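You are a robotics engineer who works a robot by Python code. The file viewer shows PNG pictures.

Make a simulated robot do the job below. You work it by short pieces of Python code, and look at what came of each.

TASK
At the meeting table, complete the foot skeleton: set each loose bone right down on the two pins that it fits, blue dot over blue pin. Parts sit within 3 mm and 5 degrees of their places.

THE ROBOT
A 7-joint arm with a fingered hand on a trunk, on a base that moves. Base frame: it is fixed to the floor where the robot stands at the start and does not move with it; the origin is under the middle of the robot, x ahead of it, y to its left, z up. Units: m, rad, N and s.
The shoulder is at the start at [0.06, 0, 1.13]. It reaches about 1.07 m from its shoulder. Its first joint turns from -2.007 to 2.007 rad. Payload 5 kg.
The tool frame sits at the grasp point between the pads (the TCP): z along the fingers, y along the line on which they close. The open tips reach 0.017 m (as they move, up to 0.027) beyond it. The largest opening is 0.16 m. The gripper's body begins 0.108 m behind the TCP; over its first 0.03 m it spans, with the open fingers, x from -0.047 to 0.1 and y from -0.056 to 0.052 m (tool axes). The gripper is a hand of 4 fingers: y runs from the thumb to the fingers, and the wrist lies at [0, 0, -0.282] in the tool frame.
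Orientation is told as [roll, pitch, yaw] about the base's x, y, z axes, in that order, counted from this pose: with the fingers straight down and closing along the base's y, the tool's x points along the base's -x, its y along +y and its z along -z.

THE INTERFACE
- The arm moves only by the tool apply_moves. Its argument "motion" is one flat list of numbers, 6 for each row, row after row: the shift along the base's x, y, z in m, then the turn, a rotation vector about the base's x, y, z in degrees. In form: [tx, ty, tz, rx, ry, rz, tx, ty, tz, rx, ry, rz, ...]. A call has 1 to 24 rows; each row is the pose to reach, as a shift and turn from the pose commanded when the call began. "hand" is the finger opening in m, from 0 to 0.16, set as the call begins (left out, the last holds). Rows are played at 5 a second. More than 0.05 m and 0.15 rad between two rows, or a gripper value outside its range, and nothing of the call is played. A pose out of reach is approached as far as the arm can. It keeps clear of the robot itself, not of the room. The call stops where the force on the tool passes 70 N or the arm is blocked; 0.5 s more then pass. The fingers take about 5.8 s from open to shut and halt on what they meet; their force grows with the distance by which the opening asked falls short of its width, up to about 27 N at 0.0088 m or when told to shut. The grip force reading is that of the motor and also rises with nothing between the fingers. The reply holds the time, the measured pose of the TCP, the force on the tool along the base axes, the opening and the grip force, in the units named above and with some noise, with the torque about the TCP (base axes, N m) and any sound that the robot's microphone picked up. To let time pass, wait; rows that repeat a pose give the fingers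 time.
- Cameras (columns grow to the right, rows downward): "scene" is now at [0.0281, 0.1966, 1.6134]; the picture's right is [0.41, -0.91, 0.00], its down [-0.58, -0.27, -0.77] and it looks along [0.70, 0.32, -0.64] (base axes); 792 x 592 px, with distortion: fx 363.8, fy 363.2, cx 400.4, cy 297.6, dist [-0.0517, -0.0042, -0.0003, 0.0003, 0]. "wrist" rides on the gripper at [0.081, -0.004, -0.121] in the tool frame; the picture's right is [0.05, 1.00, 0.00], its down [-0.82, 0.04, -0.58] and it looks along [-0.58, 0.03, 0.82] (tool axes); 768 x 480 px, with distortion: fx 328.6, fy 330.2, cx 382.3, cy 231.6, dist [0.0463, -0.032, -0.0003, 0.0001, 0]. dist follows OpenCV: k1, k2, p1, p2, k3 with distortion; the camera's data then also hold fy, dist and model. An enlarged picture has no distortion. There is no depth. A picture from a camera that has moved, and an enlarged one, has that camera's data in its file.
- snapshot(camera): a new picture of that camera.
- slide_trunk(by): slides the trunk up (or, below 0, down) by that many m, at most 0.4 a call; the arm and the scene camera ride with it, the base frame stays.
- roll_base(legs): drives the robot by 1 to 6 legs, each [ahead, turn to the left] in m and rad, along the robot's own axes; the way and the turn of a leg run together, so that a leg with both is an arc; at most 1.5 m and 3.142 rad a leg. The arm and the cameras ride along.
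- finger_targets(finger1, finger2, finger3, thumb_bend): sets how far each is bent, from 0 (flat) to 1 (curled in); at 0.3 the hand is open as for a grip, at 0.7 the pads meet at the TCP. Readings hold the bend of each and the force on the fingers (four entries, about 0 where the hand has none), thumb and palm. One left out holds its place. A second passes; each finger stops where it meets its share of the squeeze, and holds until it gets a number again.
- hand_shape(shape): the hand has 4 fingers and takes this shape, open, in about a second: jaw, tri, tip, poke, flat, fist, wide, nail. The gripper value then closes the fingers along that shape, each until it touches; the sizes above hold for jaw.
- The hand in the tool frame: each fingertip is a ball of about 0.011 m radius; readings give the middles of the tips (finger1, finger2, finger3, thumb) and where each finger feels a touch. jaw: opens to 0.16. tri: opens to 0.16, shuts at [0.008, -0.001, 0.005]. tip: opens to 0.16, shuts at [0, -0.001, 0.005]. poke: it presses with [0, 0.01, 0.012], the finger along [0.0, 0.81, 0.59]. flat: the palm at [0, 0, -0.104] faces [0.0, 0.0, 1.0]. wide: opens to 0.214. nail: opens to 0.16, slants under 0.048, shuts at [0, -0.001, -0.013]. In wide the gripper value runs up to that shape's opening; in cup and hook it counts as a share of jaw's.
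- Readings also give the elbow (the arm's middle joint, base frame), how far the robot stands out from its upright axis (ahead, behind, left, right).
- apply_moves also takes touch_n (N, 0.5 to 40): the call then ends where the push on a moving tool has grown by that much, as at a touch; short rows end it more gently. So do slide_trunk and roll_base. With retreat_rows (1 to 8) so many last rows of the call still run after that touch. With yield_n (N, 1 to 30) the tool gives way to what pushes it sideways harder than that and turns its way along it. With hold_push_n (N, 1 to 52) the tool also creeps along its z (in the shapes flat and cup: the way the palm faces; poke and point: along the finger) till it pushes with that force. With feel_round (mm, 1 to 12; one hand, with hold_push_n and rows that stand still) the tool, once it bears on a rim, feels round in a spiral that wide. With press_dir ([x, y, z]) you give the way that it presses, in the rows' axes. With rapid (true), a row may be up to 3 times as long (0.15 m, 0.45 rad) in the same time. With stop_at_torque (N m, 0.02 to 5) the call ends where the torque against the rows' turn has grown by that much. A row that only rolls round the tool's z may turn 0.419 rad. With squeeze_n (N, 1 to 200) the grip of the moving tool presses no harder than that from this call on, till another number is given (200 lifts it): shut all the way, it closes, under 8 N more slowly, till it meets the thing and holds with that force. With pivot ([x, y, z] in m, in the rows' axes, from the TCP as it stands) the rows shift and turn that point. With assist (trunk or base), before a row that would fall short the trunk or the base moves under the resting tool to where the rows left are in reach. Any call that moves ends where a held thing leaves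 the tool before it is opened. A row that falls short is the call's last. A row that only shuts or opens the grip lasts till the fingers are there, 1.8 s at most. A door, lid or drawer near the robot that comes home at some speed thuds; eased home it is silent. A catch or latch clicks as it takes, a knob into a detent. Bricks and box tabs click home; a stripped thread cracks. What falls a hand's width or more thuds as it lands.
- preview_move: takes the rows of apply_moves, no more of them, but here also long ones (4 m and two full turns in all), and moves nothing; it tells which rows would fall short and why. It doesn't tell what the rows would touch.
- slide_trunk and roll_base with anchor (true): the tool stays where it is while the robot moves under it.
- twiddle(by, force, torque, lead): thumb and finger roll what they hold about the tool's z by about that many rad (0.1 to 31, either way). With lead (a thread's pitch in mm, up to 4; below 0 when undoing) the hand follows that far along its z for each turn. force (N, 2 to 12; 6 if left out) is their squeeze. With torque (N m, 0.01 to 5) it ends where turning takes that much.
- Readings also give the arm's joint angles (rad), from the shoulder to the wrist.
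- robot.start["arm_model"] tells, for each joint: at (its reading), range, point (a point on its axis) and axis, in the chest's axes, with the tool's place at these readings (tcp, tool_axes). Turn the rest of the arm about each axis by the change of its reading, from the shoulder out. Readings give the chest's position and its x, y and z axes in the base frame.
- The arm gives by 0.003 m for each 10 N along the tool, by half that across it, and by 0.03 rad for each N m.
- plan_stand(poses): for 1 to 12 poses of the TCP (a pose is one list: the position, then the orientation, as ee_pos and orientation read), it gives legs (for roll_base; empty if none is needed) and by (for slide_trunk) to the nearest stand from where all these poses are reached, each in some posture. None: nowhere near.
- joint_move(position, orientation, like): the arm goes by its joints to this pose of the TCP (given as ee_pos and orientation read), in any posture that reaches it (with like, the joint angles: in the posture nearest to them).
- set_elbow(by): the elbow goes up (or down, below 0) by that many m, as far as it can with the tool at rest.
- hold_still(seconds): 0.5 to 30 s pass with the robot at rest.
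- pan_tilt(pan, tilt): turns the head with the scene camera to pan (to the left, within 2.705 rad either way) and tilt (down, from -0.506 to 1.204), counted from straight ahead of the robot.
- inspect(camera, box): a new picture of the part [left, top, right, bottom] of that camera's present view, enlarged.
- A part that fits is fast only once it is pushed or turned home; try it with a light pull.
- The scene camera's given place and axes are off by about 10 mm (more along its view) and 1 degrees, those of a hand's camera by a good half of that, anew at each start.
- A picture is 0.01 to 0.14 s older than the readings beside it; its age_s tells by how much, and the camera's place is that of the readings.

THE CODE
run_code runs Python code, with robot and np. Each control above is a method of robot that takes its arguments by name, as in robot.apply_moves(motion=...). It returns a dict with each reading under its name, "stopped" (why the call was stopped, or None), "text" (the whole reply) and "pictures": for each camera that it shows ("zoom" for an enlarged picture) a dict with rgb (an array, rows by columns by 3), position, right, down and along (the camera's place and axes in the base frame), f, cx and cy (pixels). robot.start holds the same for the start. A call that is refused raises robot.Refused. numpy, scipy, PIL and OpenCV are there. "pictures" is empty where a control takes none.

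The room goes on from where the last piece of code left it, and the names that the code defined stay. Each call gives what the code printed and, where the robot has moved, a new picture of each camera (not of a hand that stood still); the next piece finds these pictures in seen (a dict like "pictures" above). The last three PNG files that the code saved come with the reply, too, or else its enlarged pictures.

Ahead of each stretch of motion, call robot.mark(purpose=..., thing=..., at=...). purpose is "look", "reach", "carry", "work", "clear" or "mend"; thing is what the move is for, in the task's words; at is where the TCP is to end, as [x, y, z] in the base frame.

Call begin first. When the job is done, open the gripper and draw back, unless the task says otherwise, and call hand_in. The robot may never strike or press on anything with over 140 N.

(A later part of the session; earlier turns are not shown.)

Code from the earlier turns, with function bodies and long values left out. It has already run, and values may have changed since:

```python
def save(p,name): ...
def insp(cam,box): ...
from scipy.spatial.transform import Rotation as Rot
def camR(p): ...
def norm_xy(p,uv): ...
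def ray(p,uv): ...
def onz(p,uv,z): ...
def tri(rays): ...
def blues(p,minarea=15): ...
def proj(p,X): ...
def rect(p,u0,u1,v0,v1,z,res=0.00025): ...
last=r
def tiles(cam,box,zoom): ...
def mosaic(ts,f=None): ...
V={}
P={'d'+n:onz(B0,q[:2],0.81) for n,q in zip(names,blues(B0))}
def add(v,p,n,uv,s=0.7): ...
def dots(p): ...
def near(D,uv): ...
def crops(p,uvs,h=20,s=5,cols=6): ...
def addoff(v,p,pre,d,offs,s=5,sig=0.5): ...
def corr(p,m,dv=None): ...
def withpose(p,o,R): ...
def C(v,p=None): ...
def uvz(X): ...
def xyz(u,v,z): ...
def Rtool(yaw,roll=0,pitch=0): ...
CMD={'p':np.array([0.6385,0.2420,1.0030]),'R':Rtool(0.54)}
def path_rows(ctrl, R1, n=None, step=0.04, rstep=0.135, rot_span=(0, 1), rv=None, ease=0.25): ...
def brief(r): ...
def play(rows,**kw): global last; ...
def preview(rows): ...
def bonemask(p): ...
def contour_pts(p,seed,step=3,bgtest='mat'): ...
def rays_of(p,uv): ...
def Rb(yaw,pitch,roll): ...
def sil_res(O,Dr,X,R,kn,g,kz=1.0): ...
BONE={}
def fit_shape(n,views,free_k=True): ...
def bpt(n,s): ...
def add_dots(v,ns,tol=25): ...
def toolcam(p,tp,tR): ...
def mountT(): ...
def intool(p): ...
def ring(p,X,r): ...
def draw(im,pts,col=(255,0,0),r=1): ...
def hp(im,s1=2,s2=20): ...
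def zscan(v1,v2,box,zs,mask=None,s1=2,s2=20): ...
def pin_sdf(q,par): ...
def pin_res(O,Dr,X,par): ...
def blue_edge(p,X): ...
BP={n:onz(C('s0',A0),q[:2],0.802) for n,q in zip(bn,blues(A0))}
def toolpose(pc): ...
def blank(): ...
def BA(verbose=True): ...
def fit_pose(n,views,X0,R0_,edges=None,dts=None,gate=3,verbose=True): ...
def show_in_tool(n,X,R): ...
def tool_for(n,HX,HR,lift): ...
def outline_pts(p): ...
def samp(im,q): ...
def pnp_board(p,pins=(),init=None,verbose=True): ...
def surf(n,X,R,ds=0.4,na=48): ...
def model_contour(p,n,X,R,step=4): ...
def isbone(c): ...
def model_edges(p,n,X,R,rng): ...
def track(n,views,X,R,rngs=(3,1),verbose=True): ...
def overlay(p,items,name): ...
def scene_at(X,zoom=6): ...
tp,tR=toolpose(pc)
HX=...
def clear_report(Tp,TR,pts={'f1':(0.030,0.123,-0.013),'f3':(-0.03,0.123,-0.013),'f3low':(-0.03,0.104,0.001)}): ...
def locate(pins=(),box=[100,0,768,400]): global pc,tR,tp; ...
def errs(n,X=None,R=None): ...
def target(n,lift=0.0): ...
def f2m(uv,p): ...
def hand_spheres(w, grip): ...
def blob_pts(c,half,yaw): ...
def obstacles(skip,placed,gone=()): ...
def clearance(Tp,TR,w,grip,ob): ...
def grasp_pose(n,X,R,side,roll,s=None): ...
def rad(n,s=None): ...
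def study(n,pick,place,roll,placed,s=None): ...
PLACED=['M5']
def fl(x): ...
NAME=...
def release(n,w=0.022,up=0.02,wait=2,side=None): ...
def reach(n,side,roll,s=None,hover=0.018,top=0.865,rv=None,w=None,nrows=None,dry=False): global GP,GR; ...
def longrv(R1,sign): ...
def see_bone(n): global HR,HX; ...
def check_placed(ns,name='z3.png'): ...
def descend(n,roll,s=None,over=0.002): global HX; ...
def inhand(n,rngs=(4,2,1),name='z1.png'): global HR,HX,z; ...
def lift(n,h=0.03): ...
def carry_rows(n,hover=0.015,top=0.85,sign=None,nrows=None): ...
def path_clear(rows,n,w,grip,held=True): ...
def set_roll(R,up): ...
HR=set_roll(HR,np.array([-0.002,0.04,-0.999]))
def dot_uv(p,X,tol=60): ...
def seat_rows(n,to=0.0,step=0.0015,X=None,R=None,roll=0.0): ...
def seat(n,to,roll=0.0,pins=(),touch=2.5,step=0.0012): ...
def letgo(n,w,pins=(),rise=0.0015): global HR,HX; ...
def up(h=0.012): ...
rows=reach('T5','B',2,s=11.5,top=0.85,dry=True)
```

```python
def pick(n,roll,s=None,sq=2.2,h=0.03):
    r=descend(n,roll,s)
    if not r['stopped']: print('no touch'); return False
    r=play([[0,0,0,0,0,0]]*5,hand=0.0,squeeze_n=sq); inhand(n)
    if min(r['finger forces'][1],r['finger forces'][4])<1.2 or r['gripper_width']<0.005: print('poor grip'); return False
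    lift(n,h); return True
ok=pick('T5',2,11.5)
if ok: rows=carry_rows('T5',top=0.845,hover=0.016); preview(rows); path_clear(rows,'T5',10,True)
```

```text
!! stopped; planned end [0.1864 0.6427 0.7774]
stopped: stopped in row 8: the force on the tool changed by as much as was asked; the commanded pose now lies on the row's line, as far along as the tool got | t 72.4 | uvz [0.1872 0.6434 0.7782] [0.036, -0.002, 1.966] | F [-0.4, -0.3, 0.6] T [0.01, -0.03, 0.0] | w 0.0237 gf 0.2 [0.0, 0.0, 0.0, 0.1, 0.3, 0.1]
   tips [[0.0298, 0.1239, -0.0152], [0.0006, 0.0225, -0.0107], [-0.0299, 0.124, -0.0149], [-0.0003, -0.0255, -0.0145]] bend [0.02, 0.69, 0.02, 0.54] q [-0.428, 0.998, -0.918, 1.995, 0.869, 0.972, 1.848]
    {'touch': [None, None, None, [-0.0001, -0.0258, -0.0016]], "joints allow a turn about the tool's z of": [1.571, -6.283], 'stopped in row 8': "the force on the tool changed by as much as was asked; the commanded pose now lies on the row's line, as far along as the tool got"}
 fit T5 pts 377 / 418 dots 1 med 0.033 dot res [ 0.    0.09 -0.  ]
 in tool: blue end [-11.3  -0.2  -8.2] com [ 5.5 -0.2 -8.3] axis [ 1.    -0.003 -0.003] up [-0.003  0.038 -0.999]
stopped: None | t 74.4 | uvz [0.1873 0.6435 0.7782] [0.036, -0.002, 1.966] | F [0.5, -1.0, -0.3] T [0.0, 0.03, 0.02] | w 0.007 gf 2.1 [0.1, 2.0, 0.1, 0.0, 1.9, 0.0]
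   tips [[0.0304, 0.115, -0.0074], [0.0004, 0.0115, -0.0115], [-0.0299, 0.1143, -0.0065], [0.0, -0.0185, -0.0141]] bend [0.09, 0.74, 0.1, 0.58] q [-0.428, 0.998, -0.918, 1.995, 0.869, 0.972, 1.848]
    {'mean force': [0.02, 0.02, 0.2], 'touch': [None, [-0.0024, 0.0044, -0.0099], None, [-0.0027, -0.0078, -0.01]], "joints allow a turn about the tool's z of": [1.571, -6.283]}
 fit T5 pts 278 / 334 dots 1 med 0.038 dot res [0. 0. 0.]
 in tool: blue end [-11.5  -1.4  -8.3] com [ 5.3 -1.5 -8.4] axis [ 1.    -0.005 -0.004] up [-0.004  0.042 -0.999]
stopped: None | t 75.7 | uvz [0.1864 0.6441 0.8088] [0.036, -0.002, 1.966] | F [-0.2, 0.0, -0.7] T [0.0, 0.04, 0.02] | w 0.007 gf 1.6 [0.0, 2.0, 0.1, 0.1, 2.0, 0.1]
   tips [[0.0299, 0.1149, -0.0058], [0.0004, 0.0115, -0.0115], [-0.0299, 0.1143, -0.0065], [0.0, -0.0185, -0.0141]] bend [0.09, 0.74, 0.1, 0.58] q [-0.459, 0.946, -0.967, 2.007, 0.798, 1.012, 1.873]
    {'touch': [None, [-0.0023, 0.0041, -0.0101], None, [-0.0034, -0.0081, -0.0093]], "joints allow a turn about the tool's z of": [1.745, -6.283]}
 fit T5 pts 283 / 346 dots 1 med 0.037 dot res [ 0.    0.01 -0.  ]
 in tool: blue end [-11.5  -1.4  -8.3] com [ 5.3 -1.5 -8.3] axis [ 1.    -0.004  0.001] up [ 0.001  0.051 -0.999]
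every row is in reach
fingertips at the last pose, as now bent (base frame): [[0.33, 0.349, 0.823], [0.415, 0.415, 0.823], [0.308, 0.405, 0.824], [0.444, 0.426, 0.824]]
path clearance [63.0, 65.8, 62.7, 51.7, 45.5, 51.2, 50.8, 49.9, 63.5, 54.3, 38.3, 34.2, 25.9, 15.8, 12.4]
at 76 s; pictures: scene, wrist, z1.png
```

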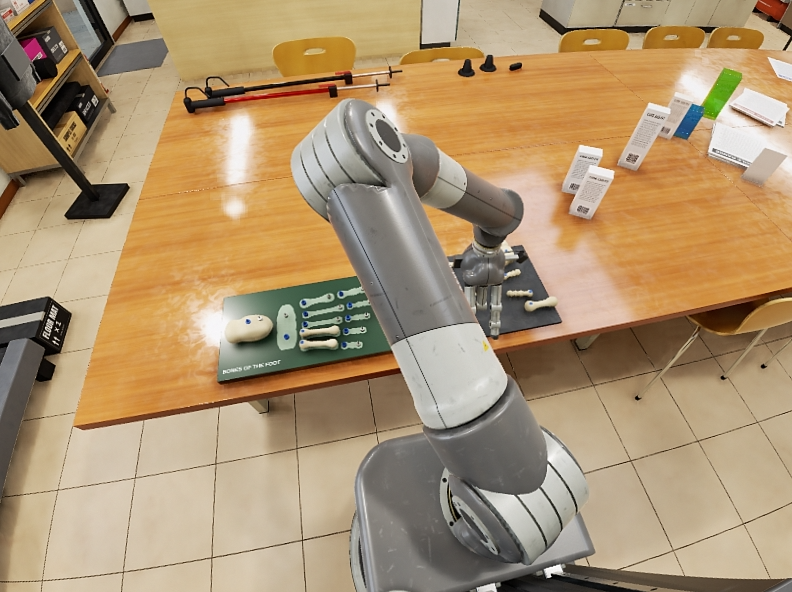

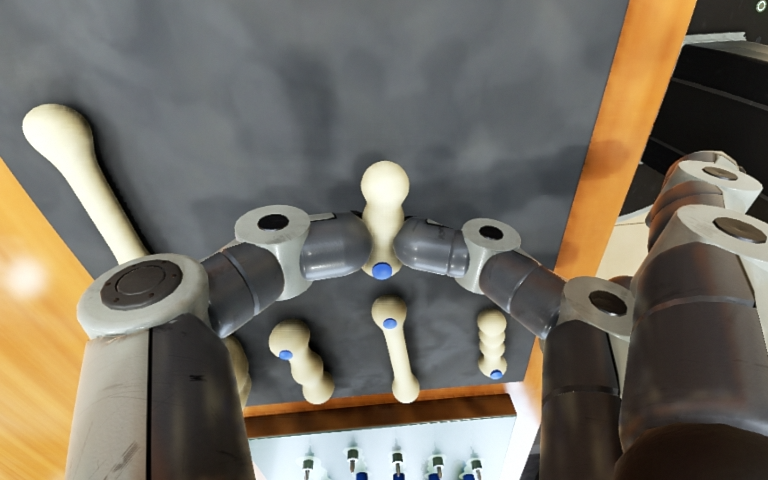

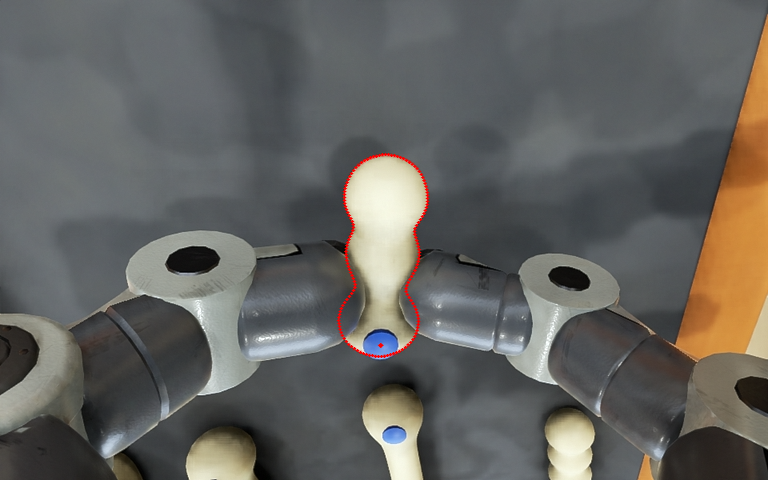

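```python
r=play(rows)
inhand('T5'); locate(['T3','T2']); errs('T5')
sp=scene_at(tp); overlay(sp,[('T5',tp+tR@HX,tR@HR)],'z3.png')
```

```text
stopped: None | t 79.1 | uvz [-0.1402  0.5811  0.8106] [0.055, 0.003, 1.949] | F [-0.5, 0.1, -0.2] T [-0.01, -0.01, 0.0] | w 0.007 gf 2.2 [0.0, 1.9, 0.1, 0.1, 1.8, 0.0]
   tips [[0.0299, 0.1149, -0.0058], [0.0004, 0.0115, -0.0115], [-0.0299, 0.1143, -0.0065], [0.0, -0.0185, -0.0141]] bend [0.09, 0.74, 0.1, 0.58] q [-1.272, 0.92, -1.021, 2.15, 0.88, 1.021, 2.519]
    {'touch': [None, [-0.0022, 0.0037, -0.0102], None, [-0.0025, -0.0078, -0.0099]], "joints allow a turn about the tool's z of": [1.047, -6.283]}
 fit T5 pts 277 / 315 dots 1 med 0.036 dot res [ 0.    0.09 -0.  ]
 in tool: blue end [-11.5  -1.5  -8.3] com [ 5.3 -1.6 -8.2] axis [ 1.    -0.005  0.003] up [ 0.004  0.054 -0.999]
 pnp: edges 175 pins ['T3', 'T2'] med 0.095 dx [-1.    1.79  0.31] dr [-0.0036 -0.0009  0.0012]
 tool [-0.1412  0.5823  0.8105] [0.0534 0.0048 1.9469] true-cmd [ 0.9  1.6 -1.7] [-0.004   0.0007  0.0024]
 hole err mm: blue [-1.22  1.41 14.22] silver [-1.22  1.52 14.27] rot deg [ 0.  -0.1  0.2]
at 79 s; pictures: scene, wrist, z1.png, z3.png
```

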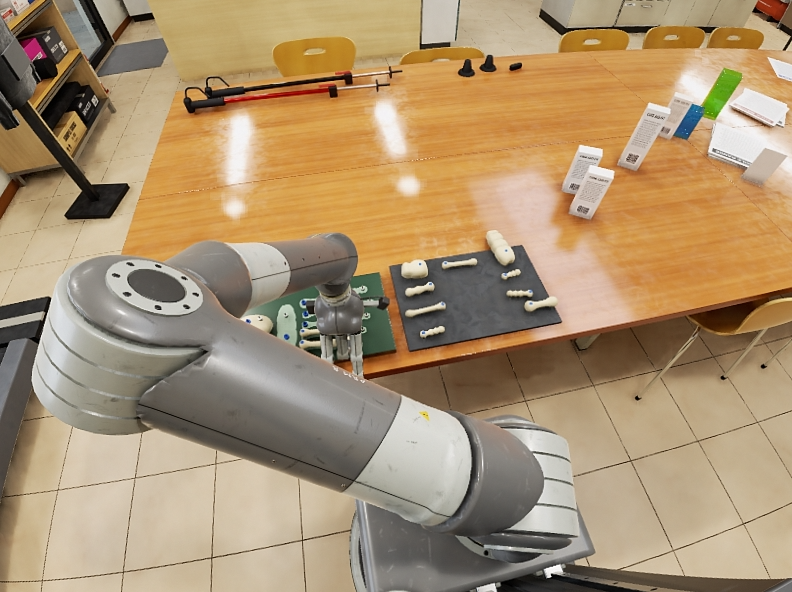

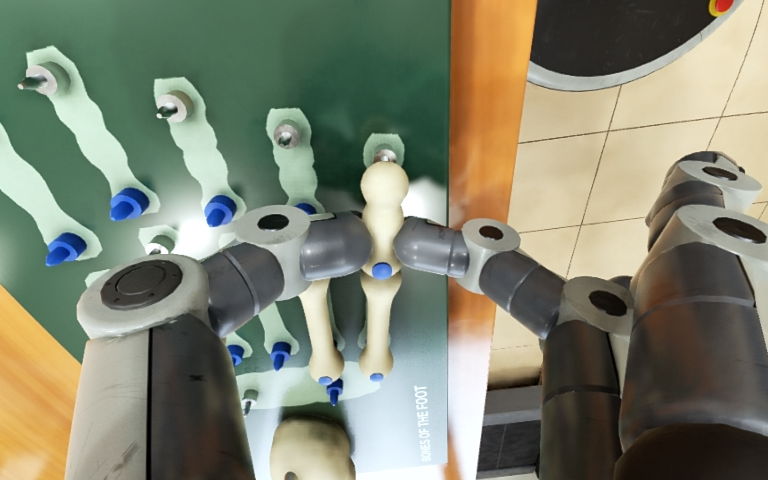

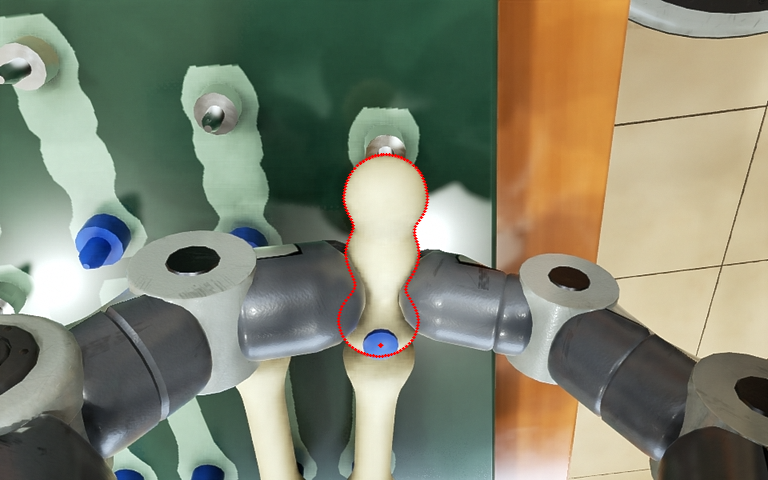

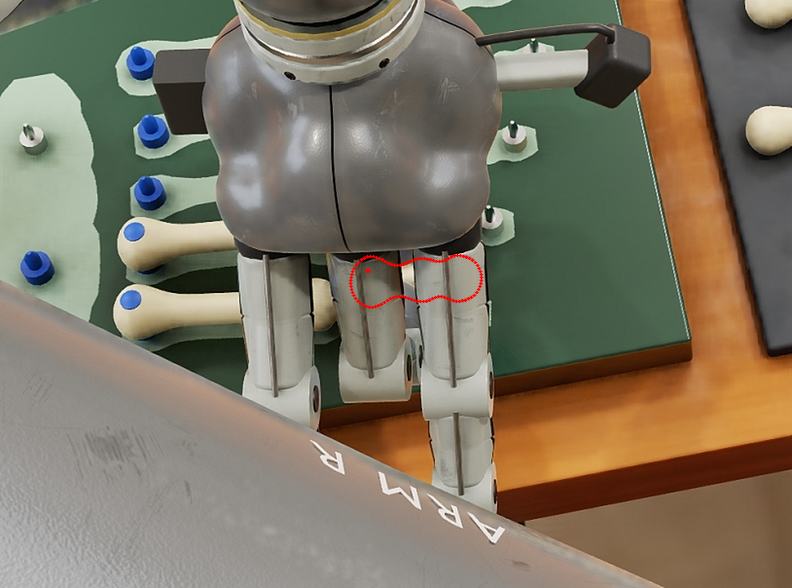

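```python
r=seat('T5',0.0005,roll=0,pins=['T3','T2'],step=0.0014)
```

```text
path clearance [12.1, 11.4, 10.2, 9.0, 7.9, 6.7, 5.6, 4.4, 3.4, 2.3]
stopped: None | t 81.3 | uvz [-0.1385  0.5801  0.7975] [0.051, 0.004, 1.938] | F [0.1, -0.1, 0.9] T [0.03, -0.07, -0.01] | w 0.0069 gf 2.1 [0.0, 2.1, 0.1, 0.0, 4.3, 0.0]
   tips [[0.0299, 0.1149, -0.0058], [0.0004, 0.0115, -0.0115], [-0.0299, 0.1143, -0.0065], [0.0004, -0.0178, -0.0142]] bend [0.09, 0.74, 0.1, 0.58] q [-1.257, 0.942, -0.997, 2.152, 0.923, 1.0, 2.505]
    {'touch': [None, [-0.0018, 0.004, -0.0106], None, [-0.0062, -0.023, -0.0099]], "joints allow a turn about the tool's z of": [1.047, -6.283]}
 fit T5 pts 265 / 324 dots 1 med 0.054 dot res [ 0.    0.05 -0.  ]
 in tool: blue end [-11.6  -1.4  -8.4] com [ 5.1 -1.5 -8.3] axis [ 1.    -0.011  0.005] up [ 0.005  0.057 -0.998]
 pnp: edges 146 pins ['T3'] med 0.101 dx [-0.07  1.93  0.93] dr [-0.0006  0.001  -0.0006]
 tool [-0.1398  0.5809  0.7974] [0.0514 0.004  1.9384] true-cmd [ 1.3  1.3 -1.1] [-0.0034 -0.0019 -0.003 ]
 hole err mm: blue [0.31 0.24 1.24] silver [0.31 0.27 1.2 ] rot deg [0.3 0.1 0.1]
at 81 s; pictures: scene, wrist, z1.png
```

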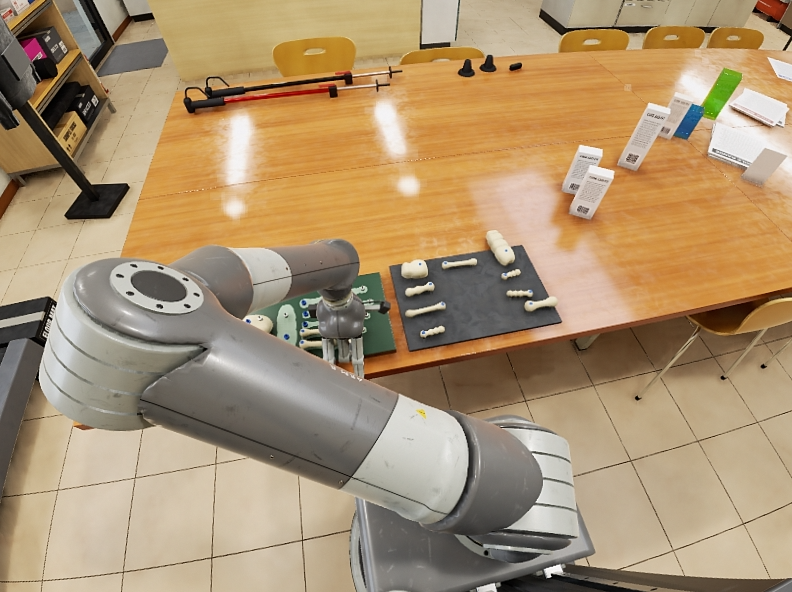

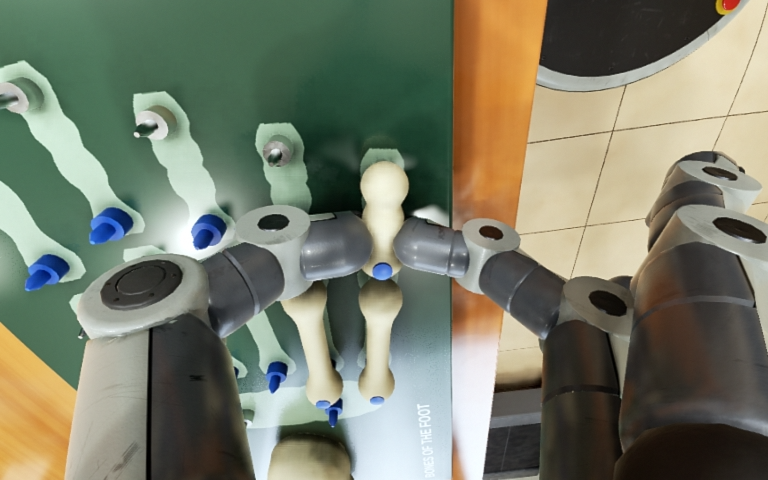

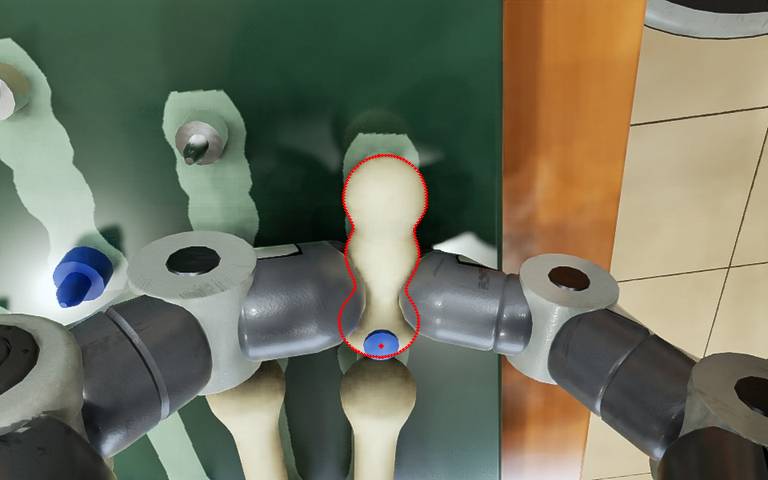

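```python
def seated(n,tol=0.9):
    X,R=tp+tR@HX,tR@HR; Xt,Rt=target(n); L=np.linalg.norm((P['s'+n]-BP[n])[:2])
    return max(np.linalg.norm(X-Xt),np.linalg.norm(X+R[:,0]*L-Xt-Rt[:,0]*L))*1000<tol
r=letgo('T5',0.02,['T3'],rise=0.002)
if seated('T5'):
    PLACED.append('T5'); up(0.016)
    rows=reach('M3','B',3.5,top=0.86,dry=True); preview(rows); path_clear(rows,'M3',22,True)
    r=reach('M3','B',3.5,top=0.86,w=0.0232); see_bone('M3')
```

```text
stopped: None | t 83.0 | uvz [-0.1391  0.5774  0.7983] [0.051, 0.004, 1.938] | F [0.7, -0.8, 0.6] T [0.03, -0.03, -0.01] | w 0.0216 gf 0.0 [0.1, 0.1, 0.0, 0.0, 1.7, 0.0]
   tips [[0.0305, 0.1209, -0.012], [-0.0008, 0.0199, -0.011], [-0.0295, 0.1247, -0.0147], [-0.0003, -0.0277, -0.0143]] bend [0.03, 0.71, 0.02, 0.53] q [-1.26, 0.937, -1.0, 2.157, 0.922, 1.0, 2.505]
    {'touch': [None, None, None, [-0.0101, -0.0406, -0.0102]], "joints allow a turn about the tool's z of": [1.047, -6.283]}
 pnp: edges 164 pins ['T3'] med 0.100 dx [0.51 1.23 0.66] dr [-0.0006  0.0006  0.0004]
 tool [-0.1391  0.5798  0.7986] [0.0517 0.003  1.938 ] true-cmd [ 0.7  0.1 -1.9] [-0.0026 -0.0012 -0.0033]
 fit T5 pts 364 / 396 dots 1 med 0.037 dot res [ 0.    0.06 -0.  ]
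 in tool: blue end [-13.   -1.8  -5.9] com [ 3.8 -2.1 -5.8] axis [ 1.    -0.013  0.001] up [ 0.002  0.053 -0.999]
 hole err mm: blue [-0.09 -0.39 -0.1 ] silver [-0.09 -0.29 -0.06] rot deg [ 0.1 -0.1  0.2]
stopped: None | t 83.8 | uvz [-0.138   0.5794  0.8139] [0.053, 0.002, 1.94] | F [-0.6, 0.3, -0.8] T [0.01, 0.03, 0.01] | w 0.0201 gf 0.1 [0.0, 0.1, 0.0, 0.0, 0.0, 0.1]
   tips [[0.0305, 0.1209, -0.012], [-0.0008, 0.0199, -0.011], [-0.0295, 0.1247, -0.0147], [0.0004, -0.0235, -0.0138]] bend [0.03, 0.71, 0.02, 0.55] q [-1.278, 0.909, -1.031, 2.159, 0.873, 1.023, 2.524]
    {"joints allow a turn about the tool's z of": [1.047, -6.283]}
every row is in reach
fingertips at the last pose, as now bent (base frame): [[0.67, 0.151, 0.814], [0.745, 0.224, 0.807], [0.639, 0.202, 0.817], [0.783, 0.244, 0.807]]
path clearance [16.8, 26.7, 33.5, 42.5, 52.1, 66.4, 66.1, 56.9, 49.5, 44.7, 53.0, 49.9, 44.9, 40.7, 36.5, 34.8]
stopped: None | t 87.5 | uvz [0.1929 0.7724 0.7955] [0.061, -0.001, 2.054] | F [-0.6, -0.9, -0.4] T [-0.02, -0.03, 0.02] | w 0.0216 gf 0.1 [0.0, 0.1, 0.0, 0.1, 0.0, 0.1]
   tips [[0.0305, 0.1209, -0.012], [0.0006, 0.0218, -0.0111], [-0.0295, 0.1247, -0.0147], [0.0, -0.0245, -0.0143]] bend [0.03, 0.7, 0.02, 0.55] q [-0.326, 1.14, -0.911, 1.525, 0.628, 1.229, 2.002]
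    {"joints allow a turn about the tool's z of": [1.571, -6.109]}
 in tool: blue end [-40.5  -2.1   8.9] com [ 0.  -2.1  8.6] axis [ 1.     0.    -0.006] up [-0.006  0.052 -0.999]
 fit M3 pts 376 / 376 dots 1 med 0.049 dot res [-0.01 -0.16  0.  ]
 in tool: blue end [-41.3  -1.2   6.6] com [-0.8 -1.3  6.2] axis [ 1.    -0.004 -0.01 ] up [-0.01   0.064 -0.998]
at 87 s; pictures: scene, wrist, z1.png
```

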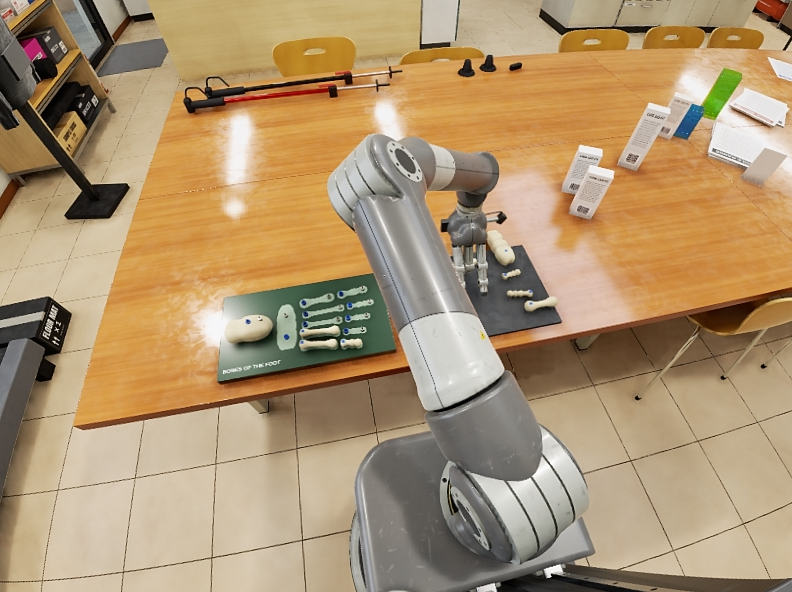

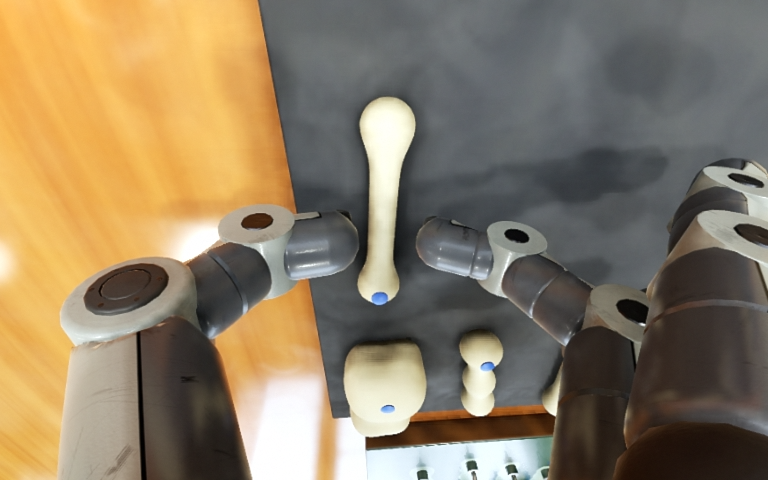

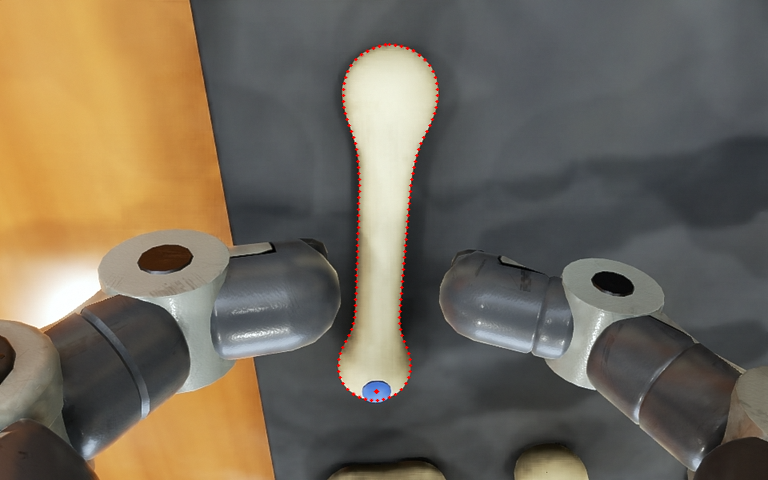

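```python
V['w9']=mosaic(tiles('wrist',[250,60,620,470],4))
ok=pick('M3',3.5)
OFF=np.array([0.001,0.0014,-0.0017])
def carry_rows(n,hover=0.015,top=0.85,sign=None,nrows=None,roll=0.0):
    Tp,TR=tool_for(n,HX,HR,hover)
    if roll:
        Q=Rot.from_rotvec(-TR[:,0]*np.radians(roll)).as_matrix(); b0=target(n,hover)[0]-[0,0,BONE[n]['hb']-0.002]; Tp=b0+Q@(Tp-b0); TR=Q@TR
    Tp=Tp-OFF; p0=CMD['p']; rv=None if sign is None else longrv(TR,sign)
    return path_rows([[p0[0],p0[1],top-0.005],[(p0[0]+Tp[0])/2,(p0[1]+Tp[1])/2,top],[Tp[0],Tp[1],top],Tp],TR,ease=0.3,step=0.035,rot_span=(0.1,0.9) if sign is None else (0,1),rv=rv,n=nrows)
if ok: rows=carry_rows('M3',top=0.855,hover=0.016,roll=3); preview(rows); path_clear(rows,'M3',8,True)
```

```text
stopped: None | t 89.4 | uvz [0.1919 0.773  0.7777] [0.058, 0.0, 2.054] | F [-0.1, -0.1, 1.2] T [0.04, -0.04, -0.01] | w 0.0216 gf 0.1 [0.1, 0.0, 0.1, 0.0, 2.0, 0.1]
   tips [[0.0305, 0.1209, -0.012], [0.0006, 0.0218, -0.0111], [-0.0295, 0.1247, -0.0147], [0.0, -0.0245, -0.0143]] bend [0.03, 0.7, 0.02, 0.55] q [-0.321, 1.164, -0.895, 1.52, 0.654, 1.204, 2.005]
    {'touch': [None, None, None, [-0.0004, -0.0254, -0.0011]], "joints allow a turn about the tool's z of": [1.396, -6.109]}
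 fit M3 pts 405 / 406 dots 1 med 0.041 dot res [-0.01 -0.13  0.  ]
 in tool: blue end [-39.6   0.5  -9.3] com [ 0.9  0.3 -9.6] axis [ 1.    -0.004 -0.009] up [-0.009  0.059 -0.998]
no touch
at 89 s; pictures: scene, wrist, z1.png
```

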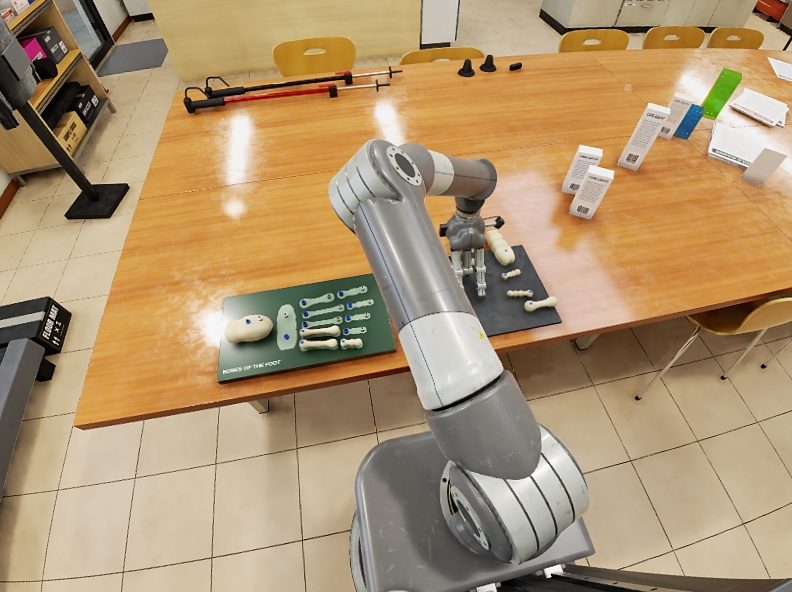

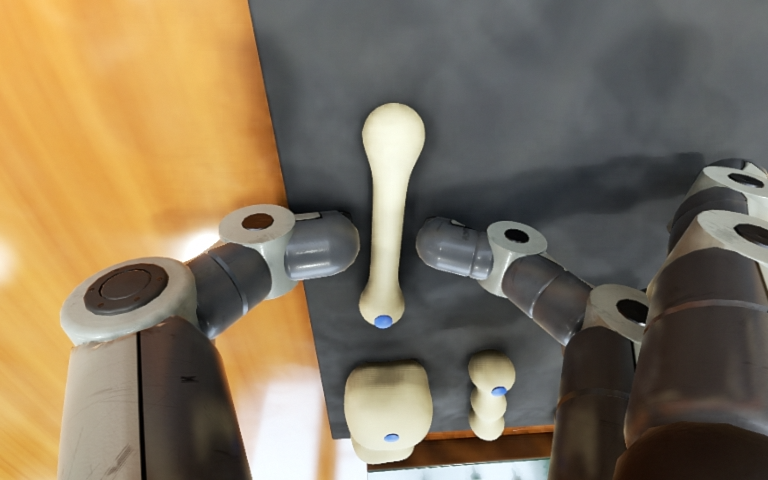

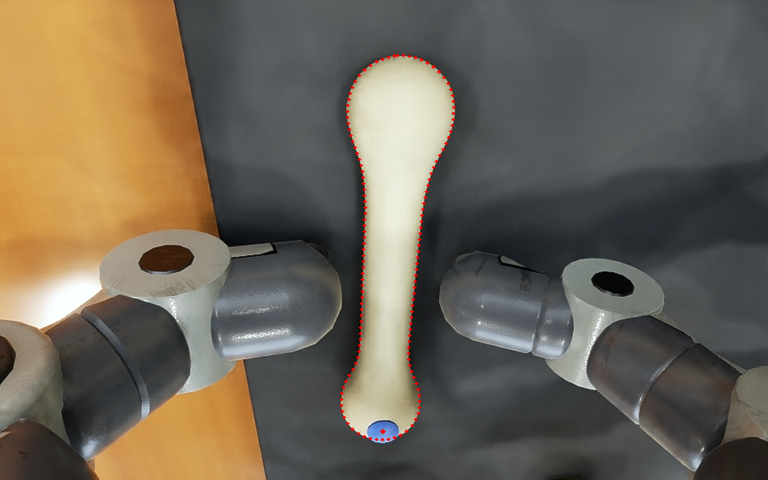

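```python
def grab(n,sq=2.2,h=0.03):
    r=play([[0,0,0,0,0,0]]*5,hand=0.0,squeeze_n=sq); inhand(n)
    if min(r['finger forces'][1],r['finger forces'][4])<1.2 or r['gripper_width']<0.005: print('poor grip'); return False
    lift(n,h); return True
def pick(n,roll,s=None,sq=2.2,h=0.03):
    r=descend(n,roll,s,over=0.0025)
    if not r['stopped'] and max(r['finger forces'][1],r['finger forces'][4])<0.4: print('no touch'); return False
    return grab(n,sq,h)
ok=grab('M3')
if ok: rows=carry_rows('M3',top=0.855,hover=0.016,roll=3); preview(rows); path_clear(rows,'M3',8,True)
```

```text
stopped: None | t 91.2 | uvz [0.1926 0.7739 0.779 ] [0.061, -0.001, 2.054] | F [1.6, -0.4, 2.0] T [0.02, 0.01, 0.0] | w 0.0093 gf 1.8 [0.1, 1.8, 0.0, 0.0, 3.4, 0.0]
   tips [[0.0302, 0.1125, -0.0053], [0.0, 0.014, -0.0118], [-0.0304, 0.1147, -0.0065], [0.0001, -0.0191, -0.0135]] bend [0.1, 0.73, 0.1, 0.58] q [-0.321, 1.164, -0.895, 1.52, 0.656, 1.204, 2.007]
    {'mean force': [0.52, 0.23, 2.18], 'touch': [None, [0.0, 0.0068, -0.0095], None, [0.0005, -0.0134, -0.0064]], "joints allow a turn about the tool's z of": [1.396, -6.109]}
 fit M3 pts 365 / 403 dots 1 med 0.041 dot res [-0.01 -0.15  0.  ]
 in tool: blue end [-39.6  -0.6  -9.9] com [  0.9  -0.7 -10.3] axis [ 1.    -0.003 -0.009] up [-0.009  0.06  -0.998]
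stopped: None | t 92.5 | uvz [0.1907 0.7745 0.8064] [0.061, -0.001, 2.054] | F [0.5, 0.3, -0.9] T [-0.01, 0.02, 0.0] | w 0.0092 gf 1.9 [0.1, 1.2, 0.0, 0.1, 1.3, 0.0]
   tips [[0.0302, 0.1125, -0.0053], [-0.0001, 0.014, -0.0104], [-0.0304, 0.1147, -0.0065], [0.0001, -0.0191, -0.0135]] bend [0.1, 0.73, 0.1, 0.58] q [-0.335, 1.119, -0.92, 1.529, 0.607, 1.244, 2.007]
    {'touch': [None, [-0.0009, 0.0057, -0.0078], None, [0.0008, -0.008, -0.009]], "joints allow a turn about the tool's z of": [1.571, -6.109]}
 fit M3 pts 363 / 406 dots 1 med 0.047 dot res [-0.   -0.07  0.  ]
 in tool: blue end [-39.5  -0.7  -9.4] com [ 1.  -0.8 -9.6] axis [ 1.    -0.003 -0.005] up [-0.005  0.05  -0.999]
every row is in reach
fingertips at the last pose, as now bent (base frame): [[0.376, 0.428, 0.829], [0.448, 0.502, 0.825], [0.346, 0.479, 0.831], [0.477, 0.519, 0.824]]
path clearance [42.1, 46.3, 50.1, 52.4, 56.8, 43.4, 38.3, 40.7, 51.8, 68.8, 54.5, 50.5, 48.5, 45.1, 41.0, 33.4, 21.6, 13.8, 11.1]
at 92 s; pictures: scene, wrist, z1.png
```

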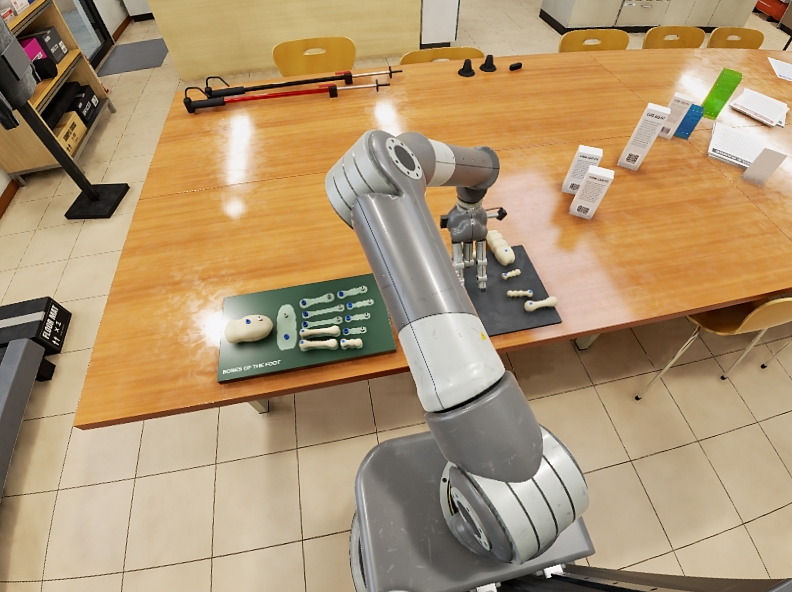

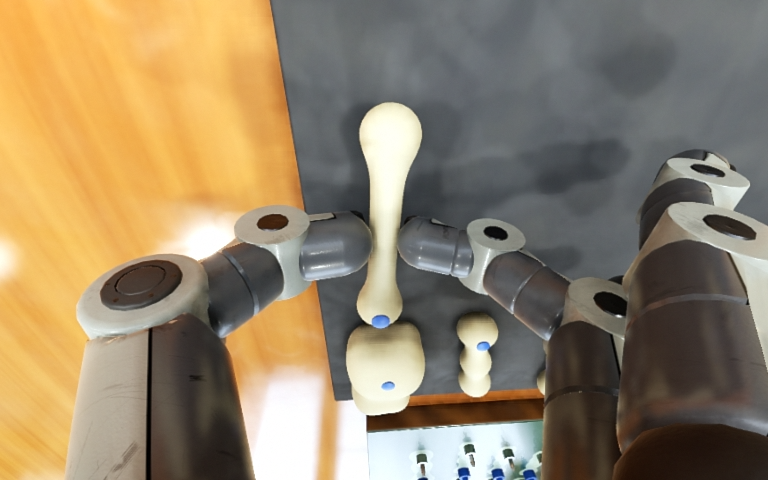

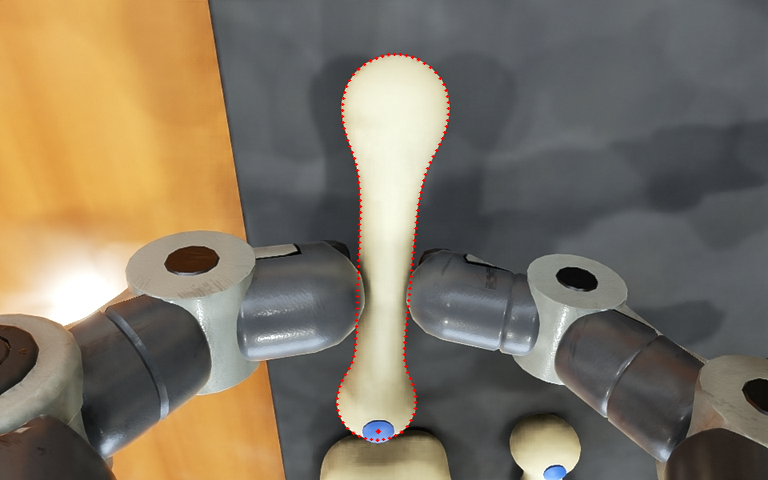

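```python
H0=HX.copy(); r=play(rows)
inhand('M3'); locate(['T3','T4','T2']); e=errs('M3')
if not r['stopped'] and np.linalg.norm(HX-H0)<0.001:
    r=seat('M3',0.0035,roll=3,pins=['T3','T4','T2'])
```

```text
stopped: None | t 96.5 | uvz [-0.1999  0.6555  0.8099] [0.099, -0.008, 2.074] | F [0.2, 0.4, -1.1] T [-0.03, -0.03, -0.03] | w 0.0092 gf 2.2 [0.0, 1.1, 0.0, 0.0, 1.2, 0.0]
   tips [[0.0302, 0.1125, -0.0053], [-0.0001, 0.014, -0.0104], [-0.0304, 0.1147, -0.0065], [0.0001, -0.0191, -0.0135]] bend [0.1, 0.73, 0.1, 0.58] q [-1.147, 1.018, -0.951, 1.808, 0.702, 1.199, 2.559]
    {'touch': [None, [-0.0006, 0.0048, -0.0079], None, [0.0002, -0.008, -0.0092]], "joints allow a turn about the tool's z of": [1.047, -6.283]}
 fit M3 pts 335 / 390 dots 1 med 0.062 dot res [-0.01 -0.16  0.  ]
 in tool: blue end [-39.6  -0.7  -9.3] com [ 0.9 -0.8 -9.4] axis [ 1.    -0.003 -0.004] up [-0.004  0.051 -0.999]
 pnp: edges 297 pins ['T3', 'T4'] med 0.075 dx [0.05 2.07 1.61] dr [-0.0014 -0.0003  0.0008]
 tool [-0.2005  0.657   0.8109] [ 0.1005 -0.0046  2.0753] true-cmd [ 1.1  1.3 -2.7] [ 0.0008 -0.0016 -0.004 ]
 hole err mm: blue [ 0.01  0.1  14.92] silver [ 0.01 -0.25 14.85] rot deg [-2.8  0.1 -0.2]
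path clearance [9.9, 9.0, 8.0, 7.0, 6.0, 5.0, 4.0, 3.0, 2.0, 1.0]
!! stopped; planned end [-0.2     0.6554  0.8022]
stopped: stopped in row 10: the force on the tool changed by as much as was asked; the commanded pose now lies on the row's line, as far along as the tool got | t 99.1 | uvz [-0.1988  0.6564  0.8045] [0.101, -0.006, 2.083] | F [0.1, -0.6, 1.6] T [-0.01, 0.02, -0.01] | w 0.0092 gf 2.7 [0.1, 2.3, 0.1, 0.1, 1.4, 0.1]
   tips [[0.0302, 0.1125, -0.0053], [0.0, 0.0141, -0.0119], [-0.0304, 0.1147, -0.0065], [0.0001, -0.0191, -0.0135]] bend [0.1, 0.73, 0.1, 0.58] q [-1.14, 1.031, -0.939, 1.803, 0.716, 1.189, 2.548]
    {'touch': [None, [0.0002, 0.0156, -0.0072], None, [-0.0004, -0.0077, -0.0093]], "joints allow a turn about the tool's z of": [1.047, -6.283], 'stopped in row 10': "the force on the tool changed by as much as was asked; the commanded pose now lies on the row's line, as far along as the tool got"}
 fit M3 pts 318 / 392 dots 1 med 0.062 dot res [-0.01 -0.17  0.  ]
 in tool: blue end [-39.6  -0.8  -9.3] com [ 0.9 -0.9 -9.6] axis [ 1.    -0.003 -0.006] up [-0.006  0.039 -0.999]
 pnp: edges 252 pins ['T3', 'T4'] med 0.076 dx [ 0.66  0.68 -0.5 ] dr [-0.001  -0.0018 -0.0019]
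 tool [-0.2005  0.6576  0.8025] [ 0.1007 -0.005   2.0841] true-cmd [1.6 1.6 0.4] [ 0.0029 -0.0037  0.0002]
 hole err mm: blue [0.03 0.34 6.61] silver [0.03 0.72 6.65] rot deg [-3.5 -0.   0.3]
at 99 s; pictures: scene, wrist, z1.png
```

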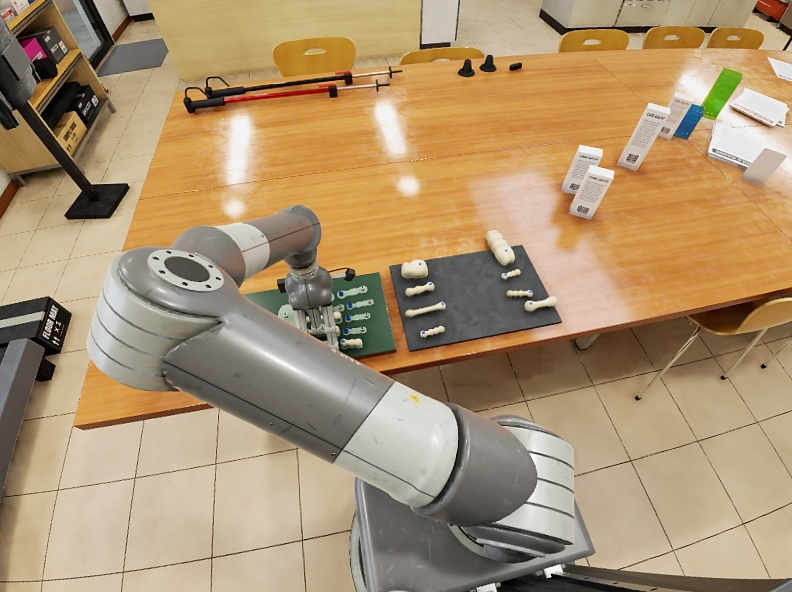

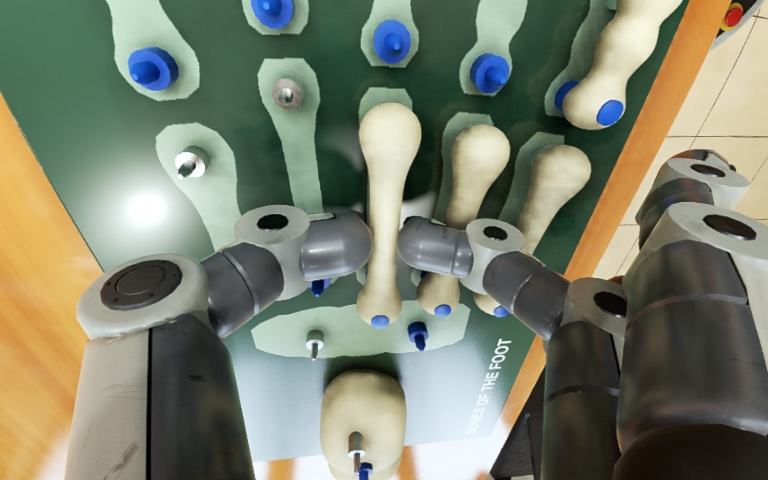

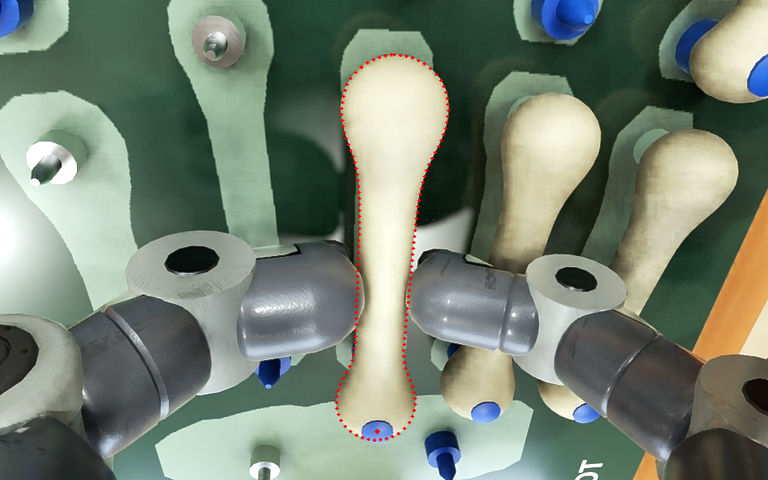

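```python
r=letgo('M3',0.0175,['T3','T4'])
print(seated('M3'))
if seated('M3'): PLACED.append('M3')
V['s2']=mosaic(tiles('scene',[380,220,580,360],6))
save(V['w9'],'a.png'); save(V['s2'],'b.png')
```

```text
stopped: None | t 100.6 | uvz [-0.1996  0.6552  0.8044] [0.1, -0.006, 2.083] | F [0.7, 0.8, 1.6] T [0.01, -0.01, 0.01] | w 0.0163 gf 0.0 [0.0, 0.9, 0.1, 0.0, 0.1, 0.0]
   tips [[0.03, 0.1097, -0.0019], [0.0004, 0.0178, -0.0108], [-0.0304, 0.1147, -0.0065], [-0.0002, -0.0225, -0.0137]] bend [0.14, 0.71, 0.1, 0.56] q [-1.143, 1.028, -0.941, 1.806, 0.714, 1.189, 2.55]
    {'touch': [None, [0.0, 0.0278, -0.0036], None, None], "joints allow a turn about the tool's z of": [1.047, -6.283]}
 pnp: edges 249 pins ['T3', 'T4'] med 0.075 dx [0.33 1.56 0.52] dr [-0.0013 -0.0002 -0.0004]
 tool [-0.201   0.6569  0.8037] [ 0.1003 -0.0051  2.0839] true-cmd [ 0.7  1.6 -2.9] [ 0.0032 -0.0039 -0.    ]
 fit M3 pts 337 / 393 dots 1 med 0.064 dot res [-0.01 -0.17  0.  ]
 in tool: blue end [-39.3  -1.4  -1.4] com [ 1.2 -1.3 -2. ] axis [ 1.     0.003 -0.015] up [-0.015  0.1   -0.995]
 hole err mm: blue [-0.08 -0.12 -0.17] silver [-0.08 -0.13  0.65] rot deg [-0.  -0.6 -0. ]
True
at 101 s; pictures: scene, wrist, z1.png, a.png, b.png
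```

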